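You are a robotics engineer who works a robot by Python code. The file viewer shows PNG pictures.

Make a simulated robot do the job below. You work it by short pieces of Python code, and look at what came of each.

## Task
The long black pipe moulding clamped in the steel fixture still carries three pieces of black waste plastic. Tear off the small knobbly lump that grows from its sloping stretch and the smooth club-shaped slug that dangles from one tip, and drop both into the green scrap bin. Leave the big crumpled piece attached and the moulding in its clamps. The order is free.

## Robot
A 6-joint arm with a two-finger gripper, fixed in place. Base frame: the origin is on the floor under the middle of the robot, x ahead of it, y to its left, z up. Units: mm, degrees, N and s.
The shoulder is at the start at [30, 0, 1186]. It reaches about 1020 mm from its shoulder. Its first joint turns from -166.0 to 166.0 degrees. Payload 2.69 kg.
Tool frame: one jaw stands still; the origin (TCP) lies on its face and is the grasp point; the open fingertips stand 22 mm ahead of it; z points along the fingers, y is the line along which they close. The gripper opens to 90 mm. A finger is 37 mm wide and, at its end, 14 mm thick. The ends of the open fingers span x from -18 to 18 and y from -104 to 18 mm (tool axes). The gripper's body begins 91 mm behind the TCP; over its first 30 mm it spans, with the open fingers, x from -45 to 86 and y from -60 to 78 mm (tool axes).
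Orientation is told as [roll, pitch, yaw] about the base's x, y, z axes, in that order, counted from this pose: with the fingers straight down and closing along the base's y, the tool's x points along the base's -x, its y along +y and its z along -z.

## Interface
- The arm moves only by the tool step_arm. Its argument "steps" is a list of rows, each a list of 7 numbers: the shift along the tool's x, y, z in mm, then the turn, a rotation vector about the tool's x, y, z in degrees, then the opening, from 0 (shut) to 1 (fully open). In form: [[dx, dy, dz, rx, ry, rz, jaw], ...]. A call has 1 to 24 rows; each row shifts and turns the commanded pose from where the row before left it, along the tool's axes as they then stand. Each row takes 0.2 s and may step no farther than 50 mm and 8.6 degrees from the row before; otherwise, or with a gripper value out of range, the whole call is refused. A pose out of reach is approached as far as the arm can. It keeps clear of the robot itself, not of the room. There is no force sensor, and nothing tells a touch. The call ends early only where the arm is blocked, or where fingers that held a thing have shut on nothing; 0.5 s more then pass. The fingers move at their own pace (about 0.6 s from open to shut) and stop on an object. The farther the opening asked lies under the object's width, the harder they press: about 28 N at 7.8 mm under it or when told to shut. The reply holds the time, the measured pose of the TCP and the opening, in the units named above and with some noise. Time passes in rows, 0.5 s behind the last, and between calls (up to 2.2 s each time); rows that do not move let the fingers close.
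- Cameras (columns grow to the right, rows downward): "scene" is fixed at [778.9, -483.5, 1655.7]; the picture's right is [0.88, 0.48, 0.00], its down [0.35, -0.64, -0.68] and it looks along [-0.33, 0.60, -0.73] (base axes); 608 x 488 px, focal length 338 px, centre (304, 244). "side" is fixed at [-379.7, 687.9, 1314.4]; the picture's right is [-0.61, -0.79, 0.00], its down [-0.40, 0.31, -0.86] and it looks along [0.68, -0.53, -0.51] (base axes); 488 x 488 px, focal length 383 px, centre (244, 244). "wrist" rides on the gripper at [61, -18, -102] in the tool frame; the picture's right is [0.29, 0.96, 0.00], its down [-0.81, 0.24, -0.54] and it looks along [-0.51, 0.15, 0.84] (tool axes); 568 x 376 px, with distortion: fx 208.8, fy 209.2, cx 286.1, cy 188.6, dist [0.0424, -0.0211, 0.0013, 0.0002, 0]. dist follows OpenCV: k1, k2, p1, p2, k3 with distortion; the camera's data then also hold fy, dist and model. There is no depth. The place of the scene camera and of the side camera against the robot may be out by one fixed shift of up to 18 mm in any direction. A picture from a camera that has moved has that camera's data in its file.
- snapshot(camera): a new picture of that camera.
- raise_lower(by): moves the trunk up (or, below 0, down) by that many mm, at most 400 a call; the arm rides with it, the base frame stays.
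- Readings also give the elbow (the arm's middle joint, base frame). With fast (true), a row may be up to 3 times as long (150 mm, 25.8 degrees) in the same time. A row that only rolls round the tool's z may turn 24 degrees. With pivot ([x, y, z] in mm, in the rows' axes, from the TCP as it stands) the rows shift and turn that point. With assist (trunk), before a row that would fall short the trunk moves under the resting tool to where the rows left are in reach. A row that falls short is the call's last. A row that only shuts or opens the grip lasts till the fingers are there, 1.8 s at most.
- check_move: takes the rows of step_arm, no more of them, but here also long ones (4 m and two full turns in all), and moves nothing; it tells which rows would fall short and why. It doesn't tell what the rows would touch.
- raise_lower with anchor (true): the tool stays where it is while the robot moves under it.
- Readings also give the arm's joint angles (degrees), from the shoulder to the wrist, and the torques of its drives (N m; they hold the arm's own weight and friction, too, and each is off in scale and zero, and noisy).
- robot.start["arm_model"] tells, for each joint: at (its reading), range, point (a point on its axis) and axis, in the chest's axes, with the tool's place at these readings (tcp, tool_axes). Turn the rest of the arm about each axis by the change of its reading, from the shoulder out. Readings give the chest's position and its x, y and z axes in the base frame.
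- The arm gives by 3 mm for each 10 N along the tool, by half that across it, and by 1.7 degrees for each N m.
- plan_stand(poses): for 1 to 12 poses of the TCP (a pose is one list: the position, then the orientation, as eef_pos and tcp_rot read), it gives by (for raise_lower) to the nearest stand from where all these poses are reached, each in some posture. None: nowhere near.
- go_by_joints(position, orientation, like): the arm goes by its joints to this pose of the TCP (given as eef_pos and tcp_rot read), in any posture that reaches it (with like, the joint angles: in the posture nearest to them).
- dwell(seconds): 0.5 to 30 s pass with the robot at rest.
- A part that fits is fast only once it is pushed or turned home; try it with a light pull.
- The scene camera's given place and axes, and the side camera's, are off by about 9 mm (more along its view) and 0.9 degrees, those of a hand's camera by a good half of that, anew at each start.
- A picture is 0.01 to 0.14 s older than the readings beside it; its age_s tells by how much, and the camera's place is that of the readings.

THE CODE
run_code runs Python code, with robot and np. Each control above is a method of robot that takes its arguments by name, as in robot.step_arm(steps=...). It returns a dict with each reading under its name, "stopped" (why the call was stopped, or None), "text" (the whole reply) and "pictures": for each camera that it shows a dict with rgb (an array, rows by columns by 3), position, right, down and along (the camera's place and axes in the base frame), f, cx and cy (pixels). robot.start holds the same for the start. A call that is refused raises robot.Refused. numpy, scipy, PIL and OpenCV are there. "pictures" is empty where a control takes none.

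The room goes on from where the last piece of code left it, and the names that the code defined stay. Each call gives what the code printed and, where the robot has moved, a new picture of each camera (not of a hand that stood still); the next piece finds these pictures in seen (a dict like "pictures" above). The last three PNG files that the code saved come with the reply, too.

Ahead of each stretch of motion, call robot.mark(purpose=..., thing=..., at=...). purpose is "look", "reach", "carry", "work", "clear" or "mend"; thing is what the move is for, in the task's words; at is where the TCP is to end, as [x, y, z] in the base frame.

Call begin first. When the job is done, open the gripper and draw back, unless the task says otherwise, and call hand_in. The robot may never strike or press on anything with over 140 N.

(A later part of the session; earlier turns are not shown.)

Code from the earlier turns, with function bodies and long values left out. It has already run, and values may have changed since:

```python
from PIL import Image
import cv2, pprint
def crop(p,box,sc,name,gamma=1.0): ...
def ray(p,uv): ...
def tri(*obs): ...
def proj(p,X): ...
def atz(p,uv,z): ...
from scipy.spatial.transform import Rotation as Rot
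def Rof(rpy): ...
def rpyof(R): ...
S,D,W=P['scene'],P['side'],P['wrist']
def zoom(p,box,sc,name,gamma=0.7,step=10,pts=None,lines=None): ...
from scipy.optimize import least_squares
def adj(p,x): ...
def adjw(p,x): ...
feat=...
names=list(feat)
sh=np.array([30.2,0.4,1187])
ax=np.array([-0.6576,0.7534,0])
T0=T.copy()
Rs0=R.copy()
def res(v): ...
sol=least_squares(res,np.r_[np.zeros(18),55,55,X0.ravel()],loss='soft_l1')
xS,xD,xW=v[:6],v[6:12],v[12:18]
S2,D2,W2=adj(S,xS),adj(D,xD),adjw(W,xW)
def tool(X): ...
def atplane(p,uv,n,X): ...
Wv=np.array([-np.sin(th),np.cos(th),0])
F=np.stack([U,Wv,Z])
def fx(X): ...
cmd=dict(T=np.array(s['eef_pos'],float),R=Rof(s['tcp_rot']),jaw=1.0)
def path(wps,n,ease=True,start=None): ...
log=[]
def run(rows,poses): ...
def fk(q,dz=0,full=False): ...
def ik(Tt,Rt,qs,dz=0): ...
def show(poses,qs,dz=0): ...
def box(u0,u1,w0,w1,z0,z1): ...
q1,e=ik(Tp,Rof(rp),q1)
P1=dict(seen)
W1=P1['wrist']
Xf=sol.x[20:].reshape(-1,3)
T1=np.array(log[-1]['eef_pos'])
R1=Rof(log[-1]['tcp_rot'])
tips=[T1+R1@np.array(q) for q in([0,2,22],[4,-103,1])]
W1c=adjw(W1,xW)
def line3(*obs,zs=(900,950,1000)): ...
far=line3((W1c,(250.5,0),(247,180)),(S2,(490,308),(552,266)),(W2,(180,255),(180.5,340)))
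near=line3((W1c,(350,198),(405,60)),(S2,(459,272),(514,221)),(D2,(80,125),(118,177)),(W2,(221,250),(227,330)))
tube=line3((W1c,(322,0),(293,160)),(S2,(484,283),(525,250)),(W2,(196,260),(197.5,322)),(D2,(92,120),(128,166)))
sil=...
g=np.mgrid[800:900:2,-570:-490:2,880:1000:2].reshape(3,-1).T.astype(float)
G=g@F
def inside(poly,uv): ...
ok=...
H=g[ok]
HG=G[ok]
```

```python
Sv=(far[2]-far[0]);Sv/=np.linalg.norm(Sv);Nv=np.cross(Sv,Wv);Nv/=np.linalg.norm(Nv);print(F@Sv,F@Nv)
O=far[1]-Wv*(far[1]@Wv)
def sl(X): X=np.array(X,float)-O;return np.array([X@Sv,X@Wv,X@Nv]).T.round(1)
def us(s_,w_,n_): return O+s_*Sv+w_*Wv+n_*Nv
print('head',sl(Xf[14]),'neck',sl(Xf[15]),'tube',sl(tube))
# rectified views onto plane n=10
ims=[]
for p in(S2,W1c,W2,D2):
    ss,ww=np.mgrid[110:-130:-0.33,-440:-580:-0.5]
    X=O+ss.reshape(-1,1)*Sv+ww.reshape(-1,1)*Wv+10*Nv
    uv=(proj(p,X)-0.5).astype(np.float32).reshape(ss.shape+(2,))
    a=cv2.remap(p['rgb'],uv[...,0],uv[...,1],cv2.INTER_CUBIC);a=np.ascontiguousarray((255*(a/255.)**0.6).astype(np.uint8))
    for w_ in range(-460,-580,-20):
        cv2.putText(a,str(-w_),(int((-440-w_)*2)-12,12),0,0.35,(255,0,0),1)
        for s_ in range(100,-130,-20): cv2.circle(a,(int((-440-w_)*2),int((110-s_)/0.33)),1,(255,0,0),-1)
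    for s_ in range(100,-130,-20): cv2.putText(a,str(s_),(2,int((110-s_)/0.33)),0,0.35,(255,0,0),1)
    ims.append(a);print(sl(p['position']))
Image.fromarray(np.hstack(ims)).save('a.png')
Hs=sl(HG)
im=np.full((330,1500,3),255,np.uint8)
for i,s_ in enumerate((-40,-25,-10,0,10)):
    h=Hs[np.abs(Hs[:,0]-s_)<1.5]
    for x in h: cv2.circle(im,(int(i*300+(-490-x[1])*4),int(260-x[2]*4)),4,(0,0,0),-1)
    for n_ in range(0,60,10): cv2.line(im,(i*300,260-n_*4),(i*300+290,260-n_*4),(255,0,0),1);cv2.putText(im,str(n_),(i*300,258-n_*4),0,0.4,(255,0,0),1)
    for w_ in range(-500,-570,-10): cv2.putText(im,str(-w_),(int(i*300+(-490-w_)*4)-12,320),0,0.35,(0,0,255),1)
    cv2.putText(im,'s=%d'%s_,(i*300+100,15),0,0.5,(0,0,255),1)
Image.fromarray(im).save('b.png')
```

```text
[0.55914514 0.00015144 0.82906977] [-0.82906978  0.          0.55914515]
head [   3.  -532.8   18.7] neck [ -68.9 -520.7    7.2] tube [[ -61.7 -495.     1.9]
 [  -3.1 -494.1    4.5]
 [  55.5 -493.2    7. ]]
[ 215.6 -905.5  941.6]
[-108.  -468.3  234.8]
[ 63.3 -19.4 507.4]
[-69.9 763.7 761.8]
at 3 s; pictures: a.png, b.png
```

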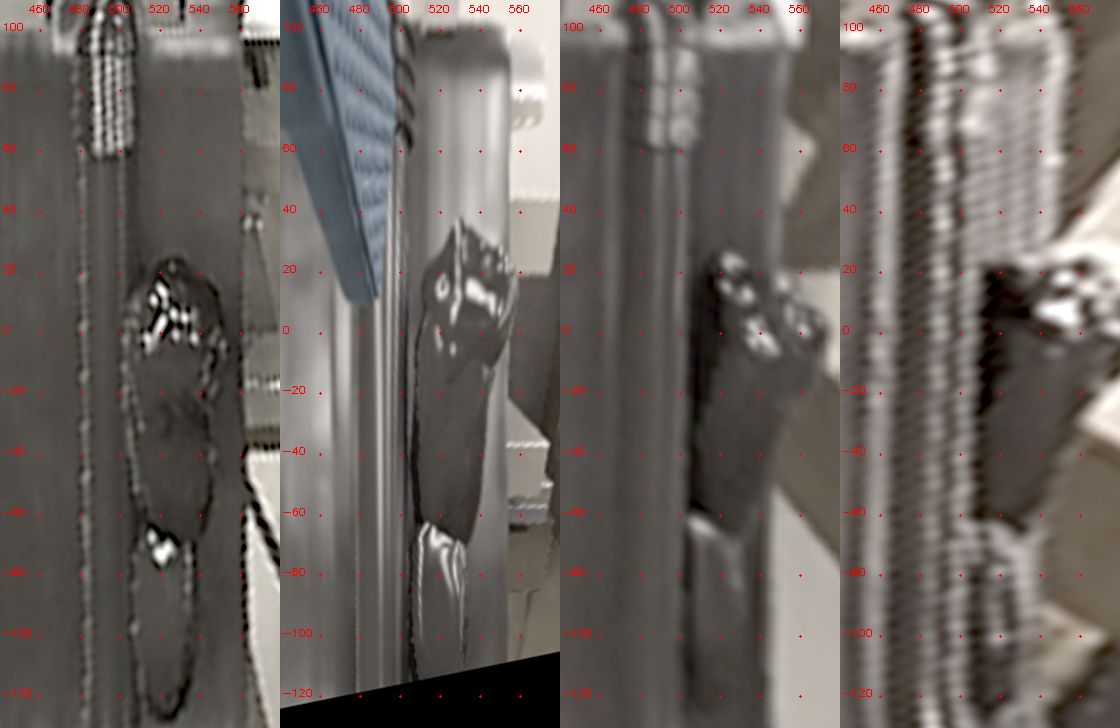

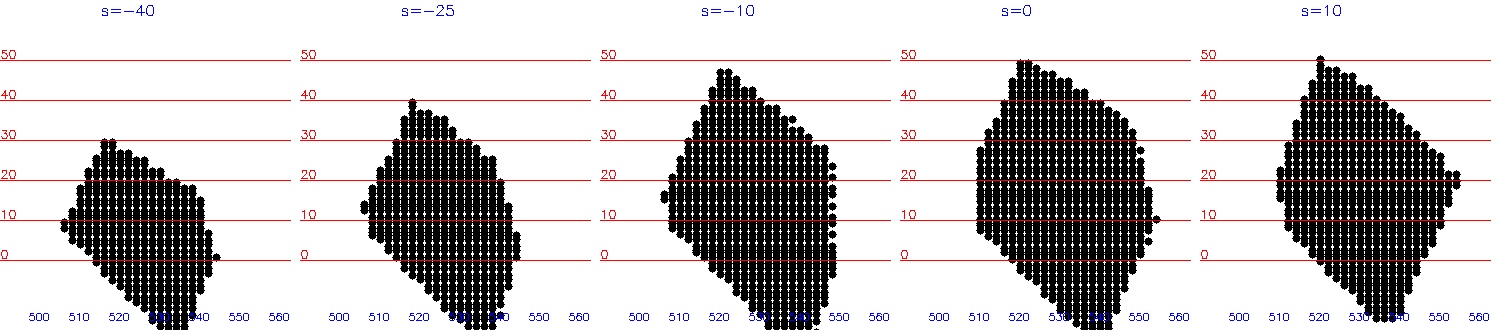

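```python
chest=dict(p=np.array(log[-1]['chest position']),A=np.array(log[-1]['chest axes']).T)
shp=fk(q1,0,True)[2][1];print(shp)
C=us(2,-531,20);rad=21
fpts=np.mgrid[-17:17.1:2,0:13.1:1,0:22.1:2].reshape(3,-1).T
fpts=fpts[(np.abs(fpts[:,0])>16)|(fpts[:,2]>21)]
mpts=fpts*[1,-1,1]-[0,42,0]
B=np.stack([Sv,Wv,Nv])
def clear(Tt,Rt):
    X=(np.r_[fpts,mpts]@Rt.T+Tt-O)@B.T
    dt=np.hypot(X[:,1]+494.5,X[:,2]-8.5)-10.5
    df=np.where(X[:,1]>-560,X[:,2]-4,np.hypot(X[:,1]+560,np.maximum(X[:,2]-4,0)))
    return dt.min(),df.min()
out=[]
for yaw in range(30,56,2):
  for pit in range(-100,-49,5):
    for roll in range(-50,51,10):
        Rt=Rof((0,pit,yaw))@Rot.from_euler('z',roll,degrees=True).as_matrix()
        wr=C-Rt@np.array([0,-rad,16])-238*Rt[:,2]
        if np.linalg.norm((wr-shp)[:2])>778: continue
        best=None
        for m in np.arange(12,-4,-1.):
            for cx in (17-m,0,m-17):
                Tt=C-Rt@np.array([cx,-rad,22-m])
                if min(clear(Tt,Rt))>0: best=(m,cx,Tt);break
            if best:break
        if best:
            wr=best[2]-238*Rt[:,2]
            out.append((best[0],best[1],yaw,pit,roll,np.linalg.norm(wr-shp),np.linalg.norm((wr-shp)[:2]),wr[2],*(B@Rt[:,1])))
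out=np.array(out)
for lim in(10,20,30,50):
    o=out[(out[:,5]<778)&(np.abs(out[:,4])<=lim)];print('no trunk',lim);print(o[np.argsort(-o[:,0])[:5]].round(2))
    o=out[(np.abs(out[:,4])<=lim)];print('trunk',lim);print(o[np.argsort(-o[:,0])[:5]].round(2))
```

```text
[  32.44146119   -1.99977198 1186.8855629 ]
no trunk 10
[[   2.     15.     42.    -80.     10.    773.64  756.68 1025.78    0.18    0.98    0.04]
 [   2.     15.     42.    -85.     10.    775.05  753.08 1003.68    0.17    0.98    0.06]
 [   1.     16.     38.    -85.     10.    765.2   743.21 1004.74    0.21    0.98   -0.  ]
 [   1.     16.     38.    -95.     10.    774.46  740.36  959.6     0.19    0.98    0.02]
 [   1.     16.     40.    -75.     10.    769.36  756.83 1048.62    0.2     0.98   -0.  ]]
trunk 10
[[   5.     12.     50.    -90.     10.    802.83  775.26  978.31    0.09    0.98    0.18]
 [   5.     12.     48.   -100.     10.    810.63  770.1   933.79    0.09    0.98    0.18]
 [   5.     12.     50.   -100.     10.    816.29  776.07  933.79    0.07    0.98    0.21]
 [   5.     12.     50.    -85.     10.    798.88  776.83 1000.47    0.09    0.98    0.17]
 [   5.     12.     50.    -95.     10.    808.66  775.01  956.02    0.08    0.98    0.19]]
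no trunk 20
[[   4.     13.     40.    -85.     20.    773.43  751.61 1004.48    0.34    0.94    0.11]
 [   4.     13.     40.    -90.     20.    776.87  749.43  982.24    0.32    0.94    0.14]
 [   4.     13.     42.    -80.     20.    776.83  760.07 1026.4     0.33    0.94    0.11]
 [   3.     14.     32.   -100.     20.    774.02  733.    938.24    0.36    0.93    0.07]
 [   3.     14.     38.    -85.     20.    768.27  746.55 1005.5     0.35    0.93    0.08]]
trunk 20
[[   6.     11.     50.    -85.     20.    801.08  779.56 1002.43    0.24    0.94    0.25]
 [   6.     11.     46.    -90.     20.    793.43  766.08  980.36    0.27    0.94    0.22]
 [   6.     11.     42.   -100.     20.    796.67  756.13  935.99    0.26    0.94    0.21]
 [   6.     11.     44.    -95.     20.    793.86  760.2   958.16    0.27    0.94    0.22]
 [   6.     11.     48.    -85.     20.    795.28  773.59 1002.43    0.26    0.94    0.22]]
no trunk 30
[[   6.     11.     30.   -100.     30.    774.48  733.55  938.46    0.48    0.86    0.17]
 [   6.     11.     32.   -100.     30.    777.44  736.68  938.46    0.46    0.87    0.2 ]
 [   6.     11.     32.    -95.     30.    769.63  735.63  960.65    0.49    0.86    0.16]
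 [   6.     11.     34.    -95.     30.    773.    739.16  960.65    0.47    0.86    0.19]
 [   6.     11.     36.    -90.     30.    771.21  743.73  982.87    0.48    0.86    0.18]]
trunk 30
[[   6.     11.     30.   -100.     30.    774.48  733.55  938.46    0.48    0.86    0.17]
 [   6.     11.     50.    -85.     20.    801.08  779.56 1002.43    0.24    0.94    0.25]
 [   6.     11.     48.    -80.     20.    793.56  776.71 1024.2     0.28    0.94    0.19]
 [   6.     11.     36.    -95.     30.    776.74  743.06  960.65    0.46    0.86    0.21]
 [   6.     11.     36.    -90.     30.    771.21  743.73  982.87    0.48    0.86    0.18]]
no trunk 50
[[  11.      6.     30.    -65.     50.    775.3   768.73 1086.15    0.84    0.55   -0.  ]
 [  10.      7.     32.    -65.     50.    777.52  771.1  1087.15    0.83    0.56    0.01]
 [  10.      7.     32.    -70.     50.    771.24  761.97 1067.69    0.81    0.57    0.08]
 [  10.      7.     34.    -70.     50.    774.39  765.16 1067.69    0.8     0.59    0.1 ]
 [  10.      7.     30.    -70.     50.    768.42  759.12 1067.69    0.83    0.56    0.06]]
trunk 50
[[  11.      6.     30.    -60.     50.    783.84  779.51 1104.61    0.84    0.53   -0.07]
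 [  11.      6.     30.    -65.     50.    775.3   768.73 1086.15    0.84    0.55   -0.  ]
 [  10.      7.     30.    -70.     50.    768.42  759.12 1067.69    0.83    0.56    0.06]
 [  10.      7.     32.    -70.     50.    771.24  761.97 1067.69    0.81    0.57    0.08]
 [  10.      7.     32.    -65.     50.    777.52  771.1  1087.15    0.83    0.56    0.01]]
at 3 s; pictures: none, as the robot has not moved
```

```python
Rg=Rof((0,-62,41))@Rot.from_euler('z',6,degrees=True).as_matrix()
tipg=us(5,-506.5,19);Tg=tipg-22*Rg[:,2];print(Tg,rpyof(Rg),(B@Rg).round(2))
cmd.update(T=T1.copy(),R=R1.copy())
rows,poses=path([(Tg-32*Rg[:,2],Rg,0.75),(Tg+3*Rg[:,2],Rg,0.75)],10)
print(robot.check_move(steps=rows)['text'])
show(poses,q1)
```

```text
[955.33168252 219.84954107 975.0974811 ] [ 11.12191533 -61.41529303  28.38083326] [[-0.99  0.13  0.1 ]
 [ 0.13  0.99 -0.05]
 [-0.11 -0.03 -0.99]]
max step 14.2 2.4
every row is in reach
[ 867.  169. 1004.] [  2. -64.  29.] [ -5.  60.  77. -52. -30.  37.] 0.0 tcp [ 741. -481. 1004.] wr [ 532. -433. 1106.] el [ 311. -257. 1355.]
[ 878.  173. 1003.] [  4. -64.  29.] [ -5.  62.  73. -62. -30.  46.] 0.0 tcp [ 752. -486. 1003.] wr [ 542. -448. 1109.] el [ 314. -262. 1343.]
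[ 890.  178. 1002.] [  7. -63.  29.] [ -5.  64.  67. -71. -30.  56.] 0.0 tcp [ 764. -491. 1002.] wr [ 554. -462. 1110.] el [ 317. -267. 1328.]
[ 902.  183. 1001.] [  9. -62.  29.] [ -4.  66.  62. -79. -30.  64.] 0.0 tcp [ 776. -495. 1001.] wr [ 566. -474. 1110.] el [ 321. -271. 1312.]
[914. 189. 998.] [ 10. -62.  28.] [ -4.  69.  56. -86. -31.  72.] 0.0 tcp [ 788. -499.  998.] wr [ 578. -483. 1109.] el [ 325. -275. 1294.]
[925. 195. 994.] [ 11. -62.  28.] [ -5.  72.  50. -91. -31.  78.] 0.0 tcp [ 800. -502.  994.] wr [ 591. -490. 1106.] el [ 330. -277. 1274.]
[935. 202. 990.] [ 11. -61.  28.] [ -5.  75.  45. -96. -31.  84.] 0.0 tcp [ 813. -504.  990.] wr [ 603. -493. 1101.] el [ 335. -277. 1253.]
[945. 210. 983.] [ 11. -61.  28.] [  -6.   78.   38. -101.  -31.   90.] 0.0 tcp [ 826. -505.  983.] wr [ 616. -494. 1095.] el [ 340. -276. 1228.]
[954. 218. 976.] [ 11. -61.  28.] [  -6.   83.   30. -106.  -32.   97.] 0.0 tcp [ 838. -506.  976.] wr [ 628. -494. 1088.] el [ 344. -274. 1199.]
[957. 222. 974.] [ 11. -61.  28.] [  -6.   85.   26. -109.  -32.  101.] 0.0 tcp [ 843. -506.  974.] wr [ 633. -495. 1085.] el [ 345. -273. 1184.]
at 3 s; pictures: scene, wrist, side
```

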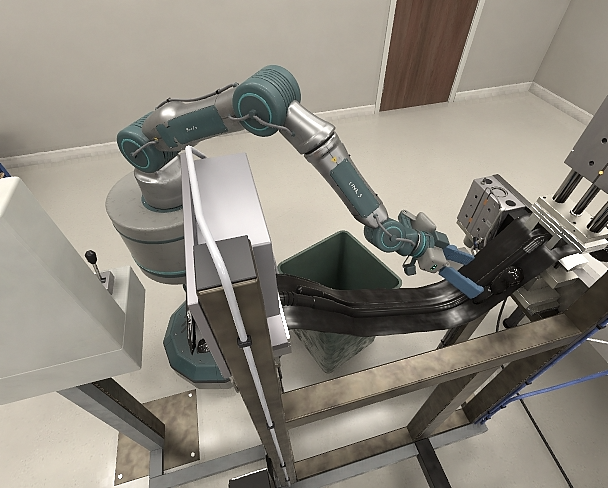

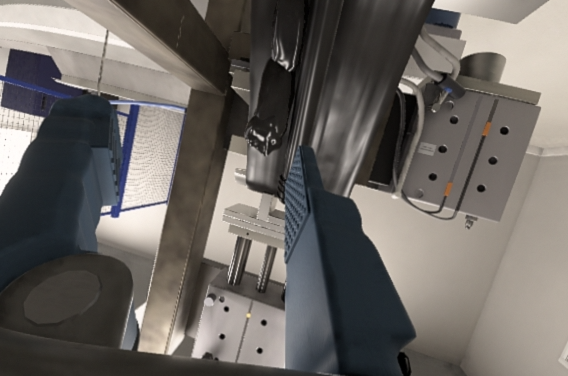

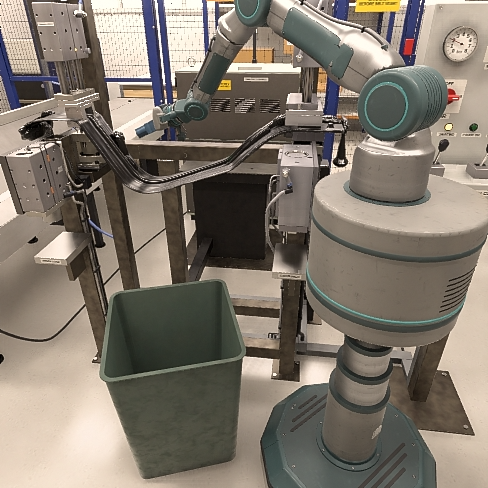

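```python
robot.mark(purpose="reach",thing="small knobbly lump",at=Tg.round(0).tolist())
rows,poses=path([(Tg-25*Rg[:,2],Rg,0.75)],7)
r=run(rows,poses)
```

```text
max step 14.5 1.7
time_s: 5.5
eef_pos: [936.6, 204.2, 988.3]
tcp_rot: [10.8, -61.5, 28.6]
opening: 68.7
joint angles: [-5.2, 74.3, 0.0, 46.0, -94.4, -31.2, 82.3]
joint torques: [0.37, -29.69, -0.7, -14.3, 1.0, -0.27, 0.18]
elbow: [428.6, 36.5, 1258.0]
joints allow a turn about the tool's z of: [90.0, -250.0]
trunk travel left (down, up): [-255.0, 285.0]
chest position: [5.5, -0.1, 1186.3]
chest axes: [[1.0, 0.0, -0.0046], [0.0, 1.0, -0.0005], [0.0046, 0.0005, 1.0]]
stopped None cmd [938.7 205.4 986.8] [ 11.1 -61.4  28.4]
at 6 s; pictures: scene, wrist, side
```

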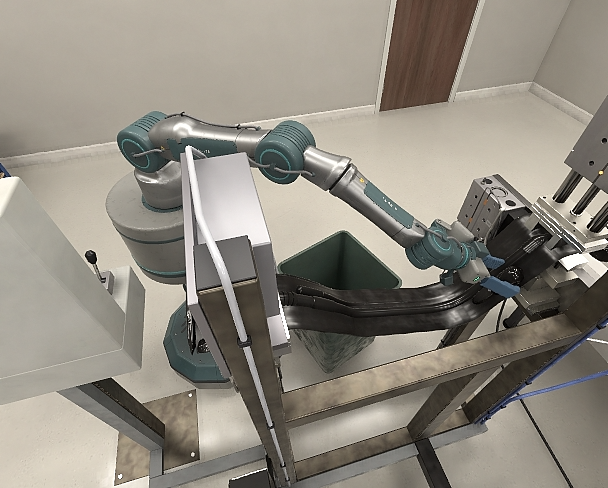

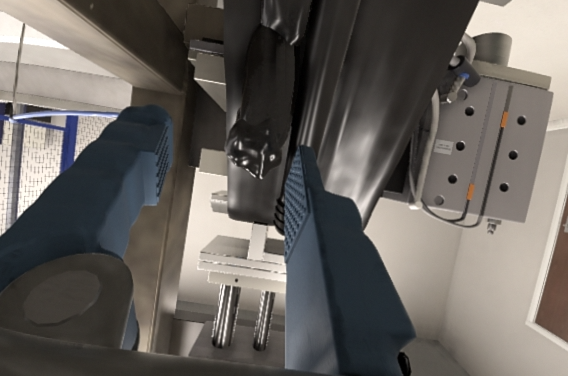

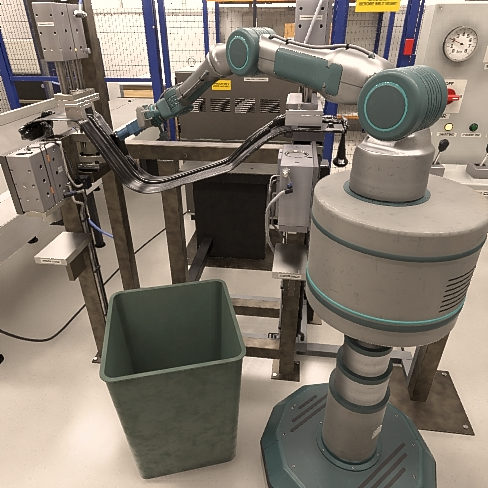

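```python
P2=dict(seen);W2c=adjw(P2['wrist'],xW)
T2=np.array(log[-1]['eef_pos']);R2=Rof(log[-1]['tcp_rot']);print(sl(T2+22*R2[:,2]))
def padlines(Tt,Rt): return [[Tt+Rt@np.array(q) for q in([17,0,-15],[16,0,22],[-16,0,22],[-17,0,-15])]]
zoom(W2c,(130,0,400,260),4,'a.png',0.55,step=20,pts=Xf[[14,15]],lines=[far]+padlines(T2,R2)+padlines(Tg,Rg))
zoom(adj(P2['scene'],xS),(440,230,560,320),8,'b.png',0.7,pts=Xf[[14,15]],lines=padlines(T2,R2))
zoom(adj(P2['side'],xD),(90,100,180,170),10,'c.png',0.7,pts=Xf[[14,15]],lines=padlines(T2,R2))
```

```text
[   2.3 -504.8   46.6]
at 6 s; pictures: a.png, b.png, c.png
```

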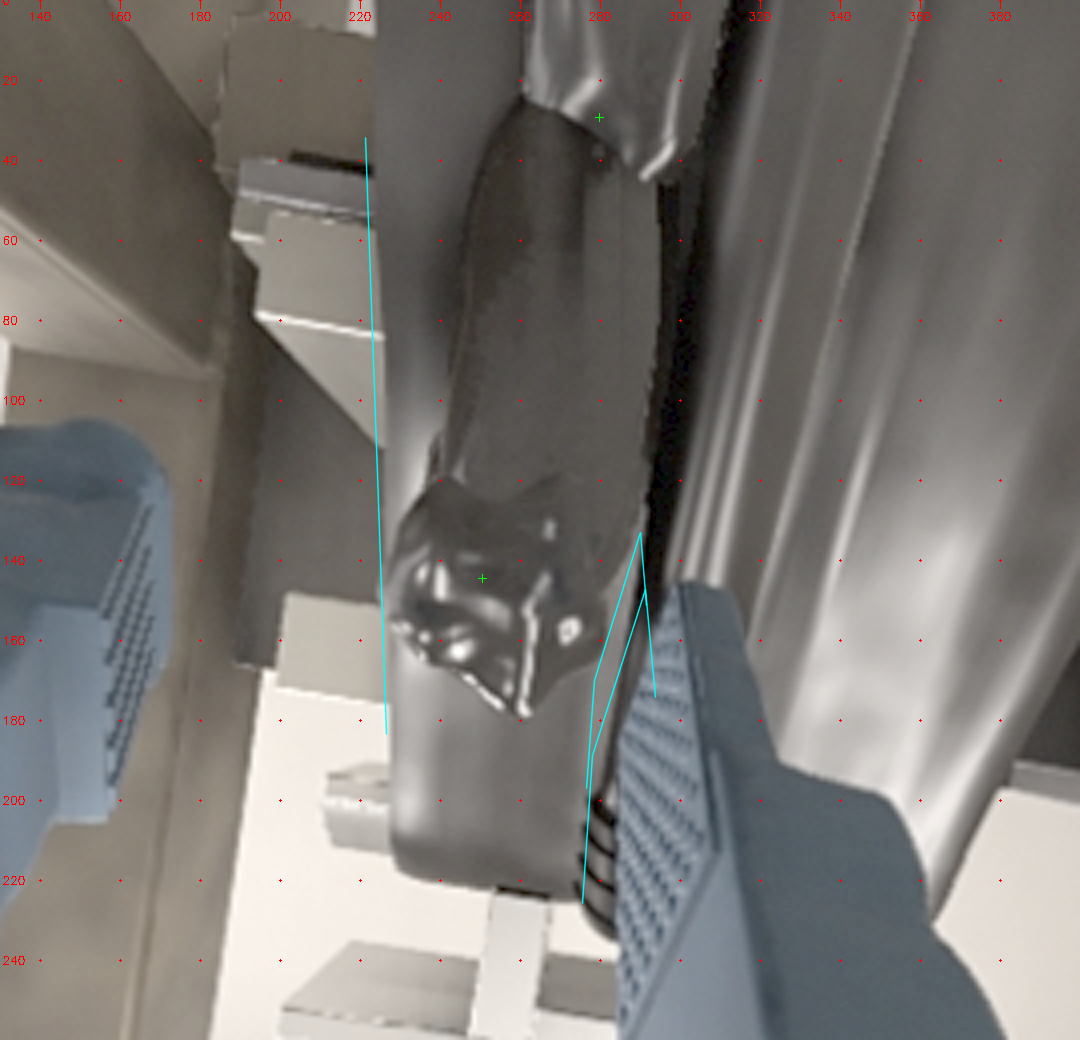

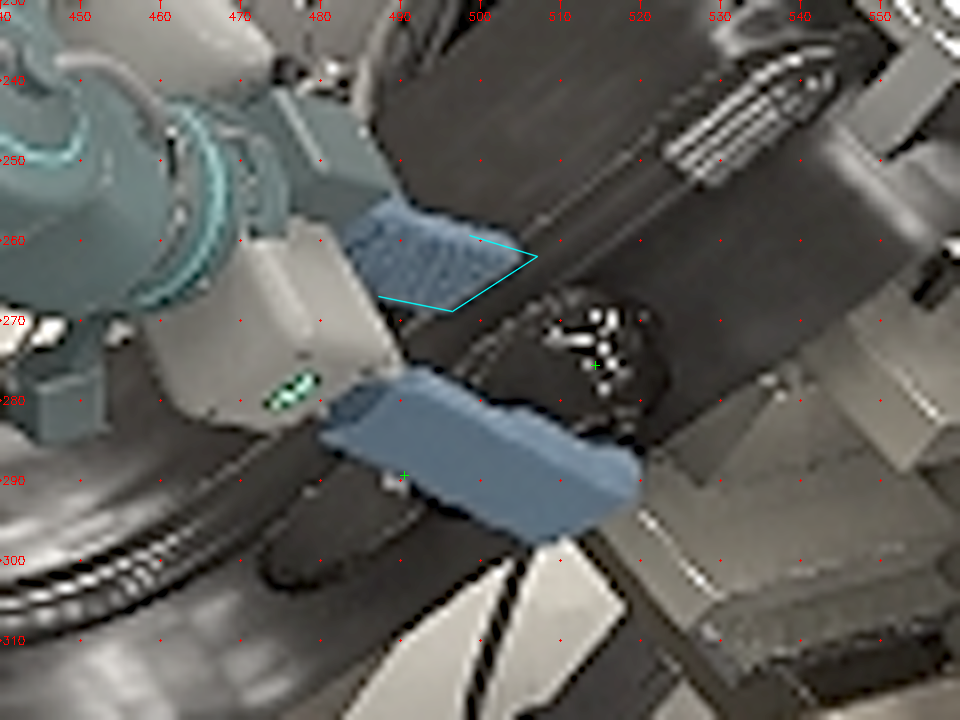

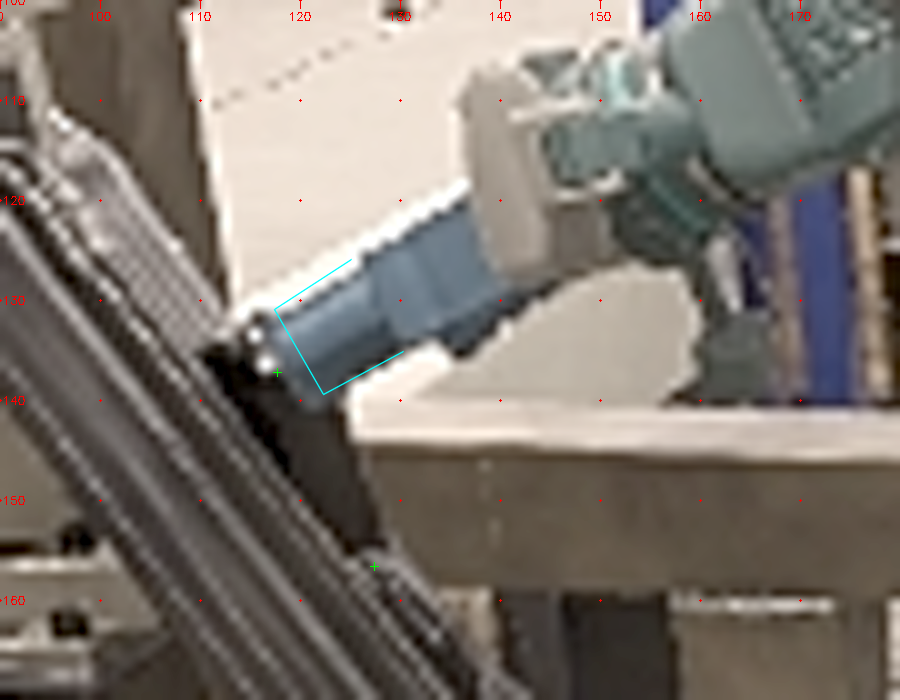

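```python
def blob(p,uv,r=7,dark=True):
    g=p['rgb'].astype(float).mean(2)
    for _ in range(4):
        x0,y0=int(round(uv[0])),int(round(uv[1]));a=g[y0-r:y0+r,x0-r:x0+r]
        w=np.clip((np.median(a)+a.min())/2-a,0,None) if dark else np.clip(a-(np.median(a)+a.max())/2,0,None)
        w=(w>0)*1.;yy,xx=np.mgrid[y0-r:y0+r,x0-r:x0+r]+0.5;uv=((w*xx).sum()/w.sum(),(w*yy).sum()/w.sum())
    return tuple(np.round(uv,1))
for n in('h1','h2','h3','h4','h5'):
    X=Xf[names.index(n)]
    feat[n]['W1']=blob(W1,proj(W1c,X)[0]);feat[n]['W2']=blob(P2['wrist'],proj(W2c,X)[0]);print(n,feat[n]['W1']-proj(W1c,X)[0],feat[n]['W2']-proj(W2c,X)[0])
feat['led']['W1']=(248.7,315.5)
feat['spike']=dict(W1=(266.3,156),W2=(260.5,179.5),S=(519.5,267.5),W=(186.8,310.5))
feat['run']=dict(W1=(289,71.5),W2=(291,45))
feat['run2']=dict(W1=(271.5,58),W2=(261,23.5))
feat['plh']=dict(W1=(247.7,233.7),W2=blob(P2['wrist'],(236,280),4),S=(574.3,230.8))
feat['cor']=dict(W1=(230.5,86.5),W2=(193.5,78.5))
names=list(feat)
wr={'W':W,'W1':W1,'W2':P2['wrist']}
C0={'S':S2,'D':D2,**{k:adjw(p,xW) for k,p in wr.items()}}
X0=np.array([tri(*[(C0[c],uv) for c,uv in feat[n].items()])[0] for n in names])
def res(v):
    C={'S':adj(S,v[:6]),'D':adj(D,v[6:12]),**{k:adjw(p,v[12:18]+v[20+6*i:26+6*i]) for i,(k,p) in enumerate(wr.items())}}
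    r=[v[:3]/0.6,v[3:6]/10,v[6:9]/0.6,v[9:12]/10,v[12:15]/0.35,v[15:18]/3,[(v[18]-55)/15,(v[19]-55)/15],v[20:38]/np.tile([.1,.1,.1,.4,.4,.4],3)]
    X=v[38:].reshape(-1,3)
    for n,x in zip(names,X):
        for c,uv in feat[n].items(): r.append((proj(C[c],x)[0]-uv)/(1.5 if n in('b1','b2','head','neck') else 0.6))
    tip=T0+Rs0@np.array([0,2,22])
    r.append(proj(C['S'],tip)[0]-(340.3,127.5));r.append(proj(C['D'],T0+Rs0@np.array([0,5,22]))[0]-(141.5,107.2))
    r.append((proj(C['S'],T2+R2@np.array([0,0,22]))[0]-(500.7,265))/0.6)
    r.append(proj(C['S'],sh-ax*v[18])[0]-(150.3,153));r.append(proj(C['D'],sh+ax*v[19])[0]-(409,108))
    r.append([(X[2,2]-6)/5])
    return np.concatenate(r)
sol2=least_squares(res,np.r_[sol.x[:20],np.zeros(18),X0.ravel()],loss='soft_l1')
v=sol2.x;print(v[:38].round(2),sol2.cost)
Xg=v[38:].reshape(-1,3)
for n in('head','neck','spike','run','run2'):print(n,sl(Xg[names.index(n)]))
Wn=adjw(P2['wrist'],v[12:18]+v[32:38])
print('pad corners',[ (R2.T@(atplane(Wn,uv,R2[:,2],T2+22*R2[:,2])-T2)).round(1) for uv in[(299.5,145.5),(284.5,184),(311,147)]])
print('lump side at n=18',[sl(atplane(Wn,uv,Nv,us(0,0,18))) for uv in[(291,128),(282,150),(293,90),(226,146),(232,126),(242,100)]])
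```

```text
h1 [-0.34985635 -0.57691184] [ 1.51847868 -0.12189129]
h2 [-0.58504135 -1.12678846] [ 0.81071364 -1.13790402]
h3 [0.91424723 0.32831876] [3.14269627 0.57639339]
h4 [0.3325295  0.38978896] [2.07719827 0.50928617]
h5 [ 0.65662439 -0.02347349] [ 2.35511548 -0.05304758]
[ -0.92   0.27   0.52   6.29 -18.58   3.36  -0.26  -0.67   0.15  -2.94   5.68   1.52  -0.32  -0.33   0.45  -2.92  -2.86   0.41  57.47  54.53   0.02
  -0.    -0.     0.03  -0.04  -0.02  -0.04   0.06  -0.01   0.2    0.06   0.    -0.    -0.11   0.04  -0.3   -0.05   0.02] 20.272457635943436
head [   3.8 -536.2   20.8]
neck [ -68.2 -524.2    9.3]
spike [  28.1 -526.    23.9]
run [ -63.9 -515.8   12.5]
run2 [ -71.  -534.6   10.2]
pad corners [array([19.8,  1.1, 21.9]), array([-9.6, -0.3, 22. ]), array([20.9,  8.2, 22. ])]
lump side at n=18 [array([ -16.5, -507.7,   18. ]), array([   2. , -511.7,   18. ]), array([ -41.4, -510.5,   18. ]), array([   6.7, -555.1,   18. ]), array([ -10.4, -550.2,   18. ]), array([ -29.7, -543.2,   18. ])]
at 6 s; pictures: none, as the robot has not moved
```

```python
xS,xD,xW=v[:6],v[6:12],v[12:18]
cmd.update(T=T2.copy())
tipg=us(2,-507,19);Tg=tipg-22*Rg[:,2]
robot.mark(purpose="reach",thing="small knobbly lump",at=Tg.round(0).tolist())
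rows,poses=path([(Tg,Rg,0.65)],5)
r=run(rows,poses)
def now():
    return np.array(log[-1]['eef_pos']),Rof(log[-1]['tcp_rot'])
T3,R3=now();print(sl(T3+22*R3[:,2]))
```

```text
max step 6.4 0.0
time_s: 7.0
eef_pos: [954.7, 220.3, 972.5]
tcp_rot: [10.7, -61.7, 28.8]
opening: 60.1
joint angles: [-6.1, 82.1, 0.0, 31.6, -104.4, -31.5, 94.5]
joint torques: [0.72, -30.02, -0.08, -14.08, 1.0, 0.17, 0.16]
elbow: [435.1, 43.2, 1201.1]
joints allow a turn about the tool's z of: [70.0, -270.0]
trunk travel left (down, up): [-255.0, 285.0]
chest position: [5.4, -0.2, 1186.3]
chest axes: [[1.0, -0.0001, -0.0045], [0.0001, 1.0, -0.0005], [0.0045, 0.0005, 1.0]]
stopped None cmd [954.5 218.3 972.6] [ 11.1 -61.4  28.4]
[   2.8 -505.8   17.7]
at 7 s; pictures: scene, wrist, side
```

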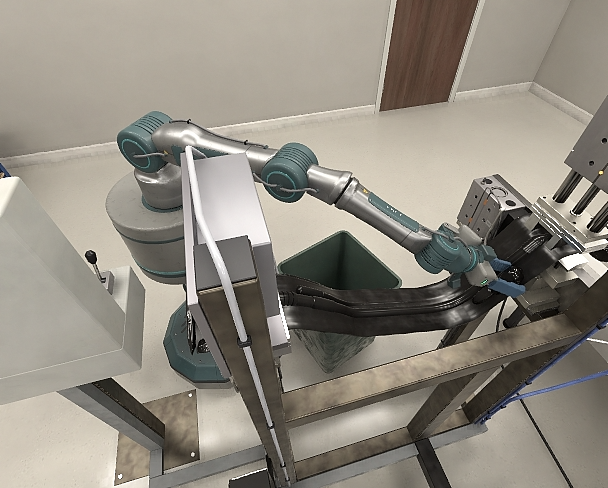

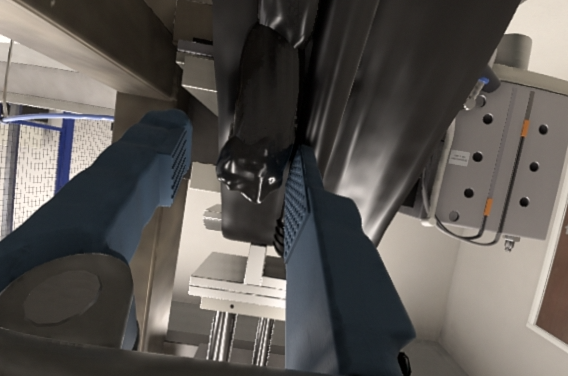

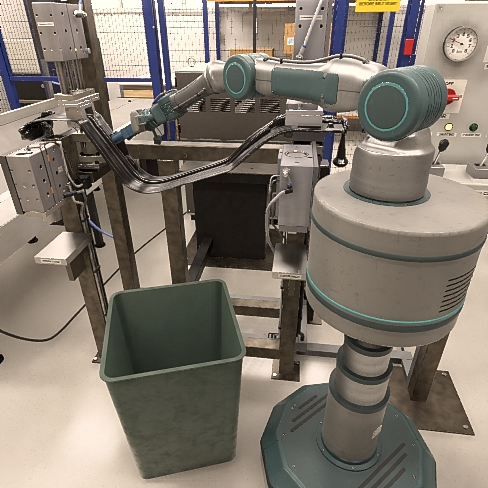

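```python
P3=dict(seen);W3c=adjw(P3['wrist'],xW)
zoom(W3c,(130,0,400,260),4,'a.png',0.5,step=20,pts=Xg[[14,15,18]],lines=padlines(T3,R3))
zoom(adj(P3['scene'],xS),(460,240,550,310),11,'b.png',0.6,lines=padlines(T3,R3))
zoom(adj(P3['side'],xD),(90,110,160,170),13,'c.png',0.7,lines=padlines(T3,R3))
```

```text
at 7 s; pictures: a.png, b.png, c.png
```

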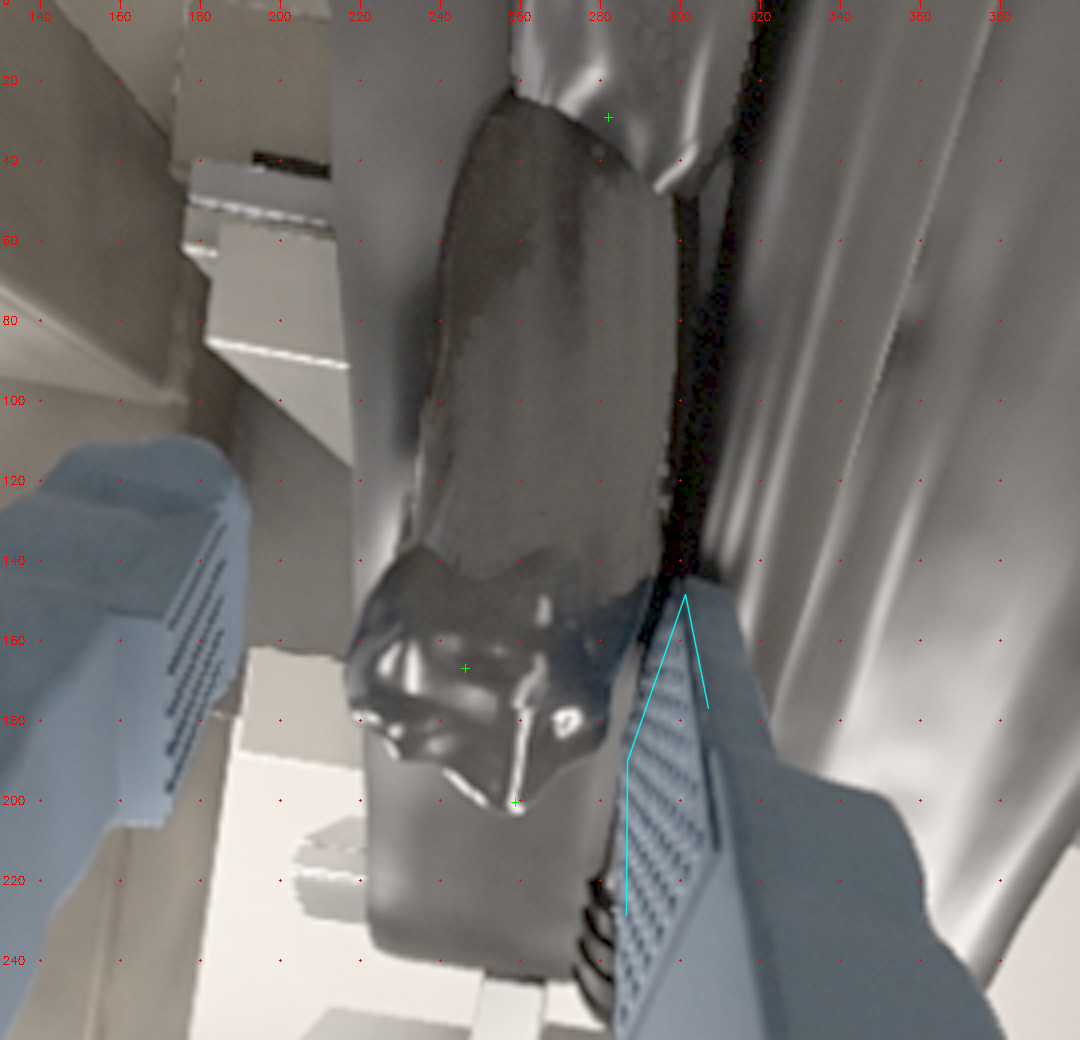

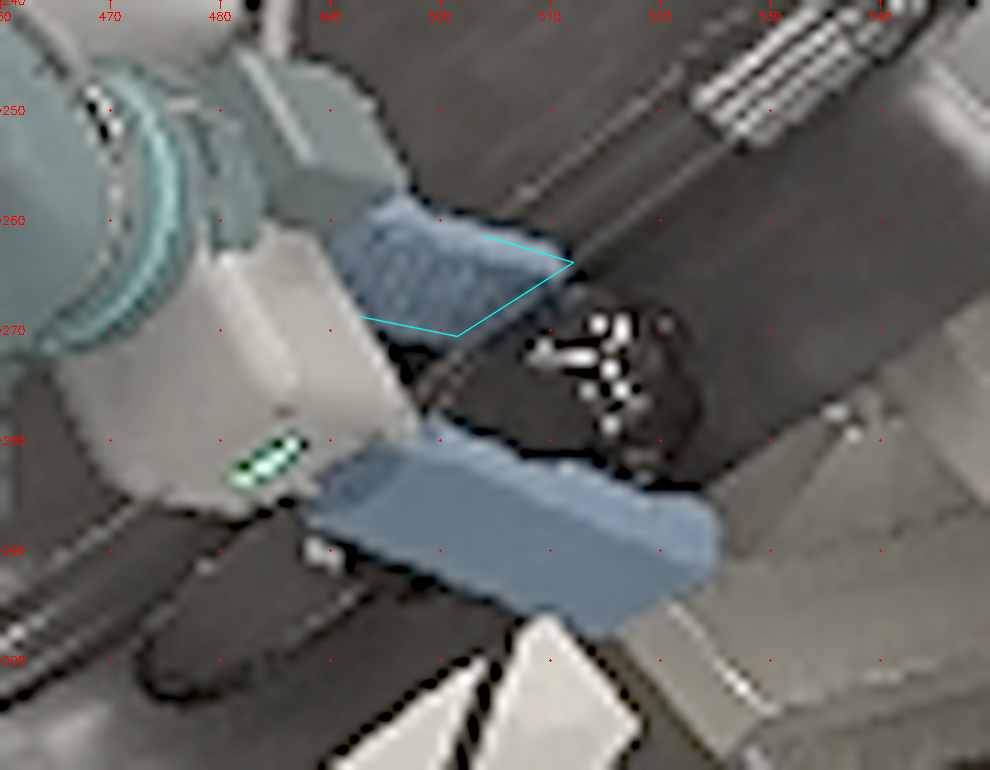

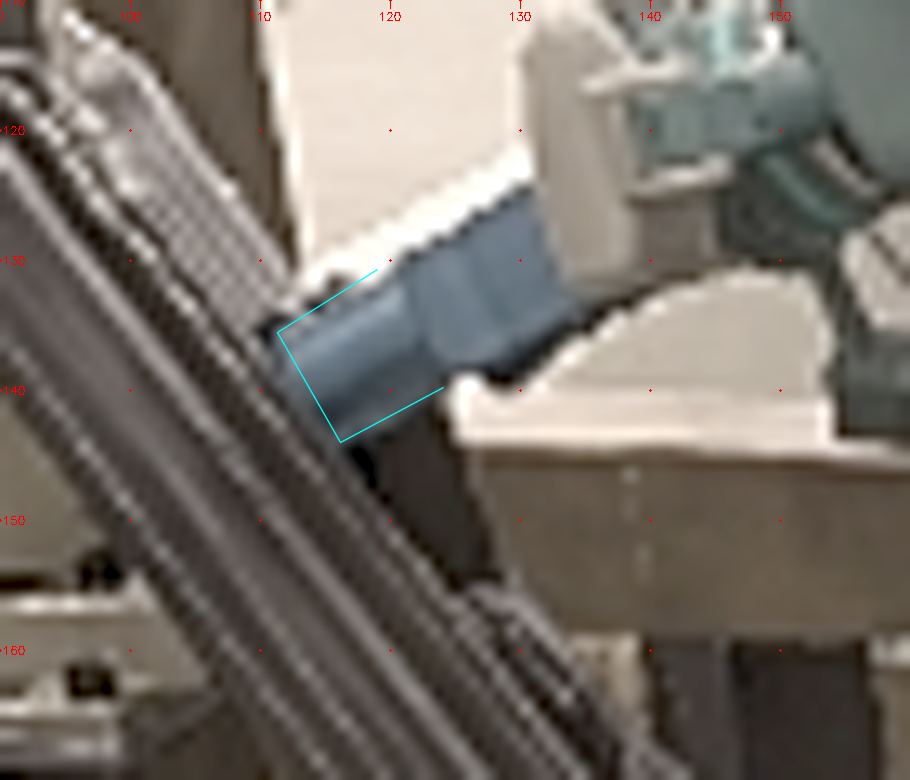

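```python
def raw(rows):
    Tn,Rn=cmd['T'].copy(),cmd['R'].copy();poses=[]
    for q in rows:
        Tn=Tn+Rn@np.array(q[:3],float);Rn=Rn@Rot.from_rotvec(np.radians(q[3:6])).as_matrix();poses.append((Tn,Rn))
    return rows,poses
r=run(*raw([[0,-1.5,2.5,0,0,0,0.6],[0,0,0,0,0,0,0.0]]))
T4,R4=now();print(sl(T4+22*R4[:,2]))
zoom(adjw(r['pictures']['wrist'],xW),(130,0,400,260),4,'a.png',0.5,step=20,pts=Xg[[14,15,18]])
```

```text
time_s: 7.8
eef_pos: [957.8, 216.9, 972.3]
tcp_rot: [11.2, -61.4, 28.1]
opening: 37.6
joint angles: [-6.0, 83.4, 0.0, 29.0, -107.1, -31.8, 97.8]
joint torques: [-3.4, -30.37, -0.56, -14.11, 1.39, -0.51, 0.09]
elbow: [433.1, 43.4, 1193.3]
joints allow a turn about the tool's z of: [70.0, -270.0]
trunk travel left (down, up): [-255.0, 285.0]
chest position: [5.0, 0.8, 1185.4]
chest axes: [[1.0, -0.0004, -0.0042], [0.0004, 1.0, 0.0002], [0.0042, -0.0002, 1.0]]
stopped None cmd [957.1 218.6 971.3] [ 11.1 -61.4  28.4]
[   2.4 -510.4   17.7]
Traceback (most recent call last):
  File "code23", line 9, in <module>
    zoom(adjw(r['pictures']['wrist'],xW),(130,0,400,260),4,'a.png',0.5,step=20,pts=Xg[[14,15,18]])
              ~~~~~~~~~~~~~^^^^^^^^^
KeyError: 'wrist'
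at 8 s; pictures: scene, wrist, side
```

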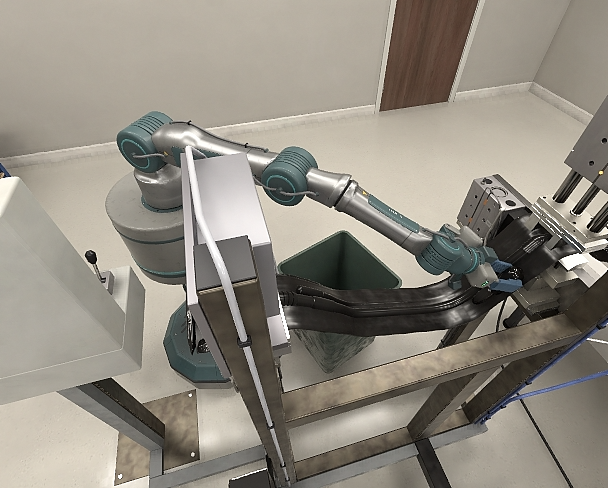

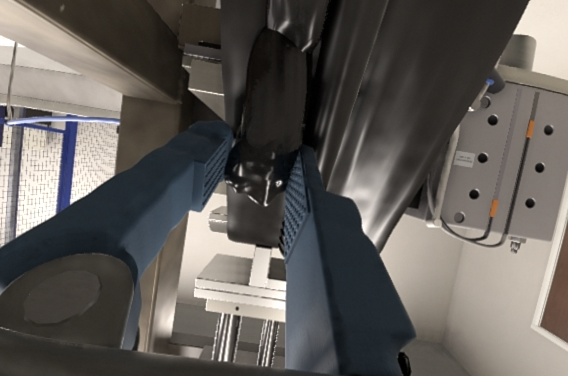

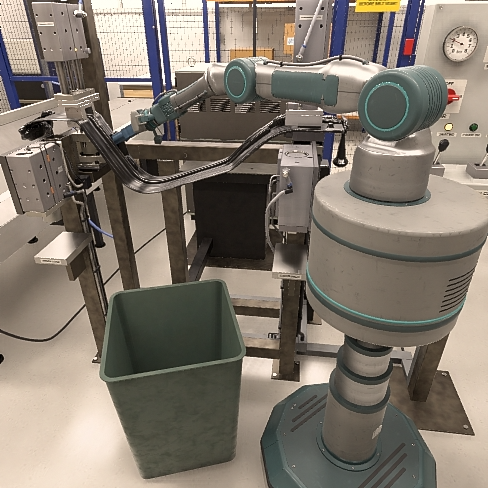

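```python
neck=us(-68,-523,7);aP=np.cross(Sv,Nv)
cmd.update(T=T4.copy())
def about(Tt,Rt,piv,axis,ang):
    M=Rot.from_rotvec(np.radians(ang)*axis).as_matrix();return piv+M@(Tt-piv),M@Rt
wps=[(*about(cmd['T'],cmd['R'],neck,aP,a),0.0) for a in(7,14,21)]
rows,poses=path(wps,6)
show(poses,log[-1]['joint angles'])
robot.mark(purpose="work",thing="small knobbly lump",at=poses[-1][0].round(0).tolist())
r=run(rows,poses)
T5,R5=now();print(sl(T5+22*R5[:,2]),sl(cmd['T']+22*cmd['R'][:,2]))
```

```text
max step 5.4 4.1
[956. 215. 973.] [ 13. -64.  27.] [  -6.   83.   31. -100.  -32.   91.] 0.0 tcp [ 837. -509.  973.] wr [ 622. -498. 1076.] el [ 342. -277. 1193.]
[952. 211. 973.] [ 16. -68.  24.] [ -5.  82.  36. -87. -33.  77.] 0.0 tcp [ 831. -509.  973.] wr [ 610. -498. 1061.] el [ 339. -280. 1203.]
[948. 207. 973.] [ 20. -71.  20.] [ -5.  82.  40. -76. -36.  67.] 0.0 tcp [ 826. -509.  973.] wr [ 599. -498. 1045.] el [ 336. -283. 1207.]
[944. 204. 973.] [ 26. -75.  14.] [ -4.  82.  42. -68. -39.  59.] 0.0 tcp [ 820. -509.  973.] wr [ 589. -498. 1028.] el [ 334. -285. 1205.]
[940. 200. 972.] [ 36. -78.   4.] [ -4.  83.  44. -61. -43.  53.] 0.0 tcp [ 815. -509.  972.] wr [ 581. -498. 1010.] el [ 332. -288. 1200.]
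[938. 198. 971.] [ 45. -80.  -4.] [ -3.  83.  44. -58. -46.  50.] 0.0 tcp [ 812. -509.  971.] wr [ 576. -498. 1000.] el [ 331. -289. 1196.]
time_s: 9.2
eef_pos: [938.3, 203.4, 968.8]
tcp_rot: [37.7, -79.1, 3.1]
opening: 0.0
joint angles: [-3.7, 81.7, 0.0, 45.7, -59.2, -44.5, 50.3]
joint torques: [0.26, -29.84, -0.44, -12.97, 1.07, -1.03, 0.09]
elbow: [436.4, 29.1, 1206.3]
joints allow a turn about the tool's z of: [120.0, -220.0]
trunk travel left (down, up): [-255.0, 285.0]
chest position: [5.4, 0.0, 1184.9]
chest axes: [[1.0, 0.0002, -0.0047], [-0.0002, 1.0, -0.0003], [0.0047, 0.0003, 1.0]]
stopped in row 6: the held thing left the tool; the commanded pose is now the measured one
stopped stopped in row 6: the held thing left the tool; the commanded pose is now the measured one cmd [938.  197.8 971.3] [ 45.  -80.   -4.1]
[  -6.4 -506.5   37.1] [  -6.1 -510.3   42.2]
at 9 s; pictures: scene, wrist, side
```

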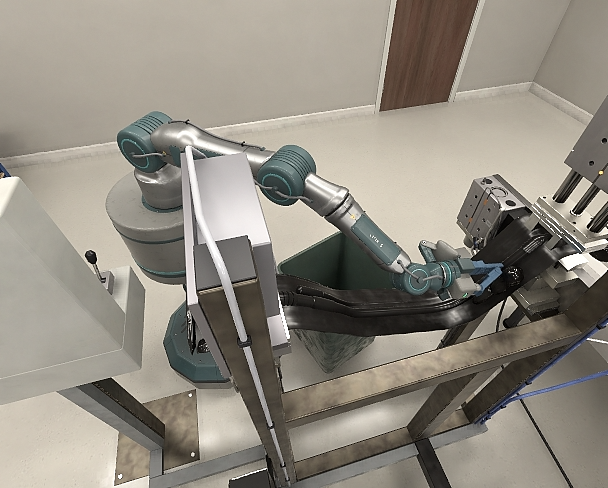

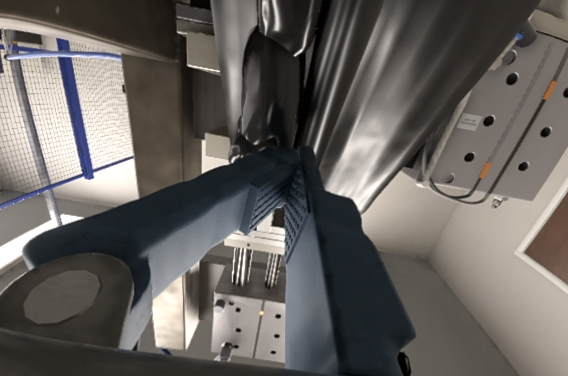

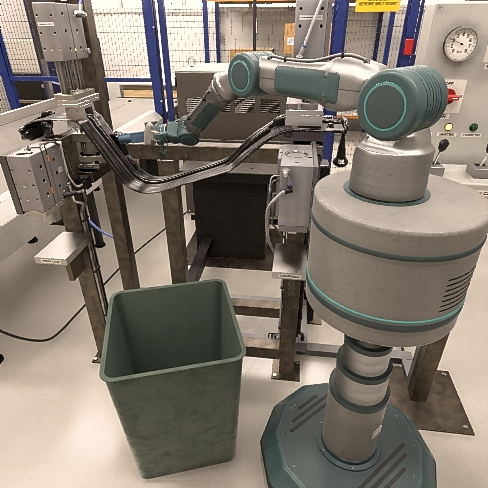

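```python
P5=dict(seen);cmd.update(T=T5.copy(),R=R5.copy(),jaw=0.0)
zoom(adjw(P5['wrist'],xW),(130,0,400,260),4,'a.png',0.5,step=20,pts=Xg[[14,15,18,19,20]],lines=[far])
zoom(P5['scene'],(460,240,550,310),8,'b1.png',0.6);zoom(S,(460,240,550,310),8,'b2.png',0.6)
zoom(P5['side'],(90,110,160,170),10,'c1.png',0.6);zoom(D,(90,110,160,170),10,'c2.png',0.6)
for k in'bc': Image.fromarray(np.hstack([np.array(Image.open(k+i+'.png')) for i in'21'])).save(k+'.png')
zoom(adjw(P5['wrist'],xW),(130,0,400,260),4,'a.png',0.5,step=20,pts=Xg[[14,15,18,19,20]],lines=[far])
```

```text
at 9 s; pictures: b.png, c.png, a.png
```

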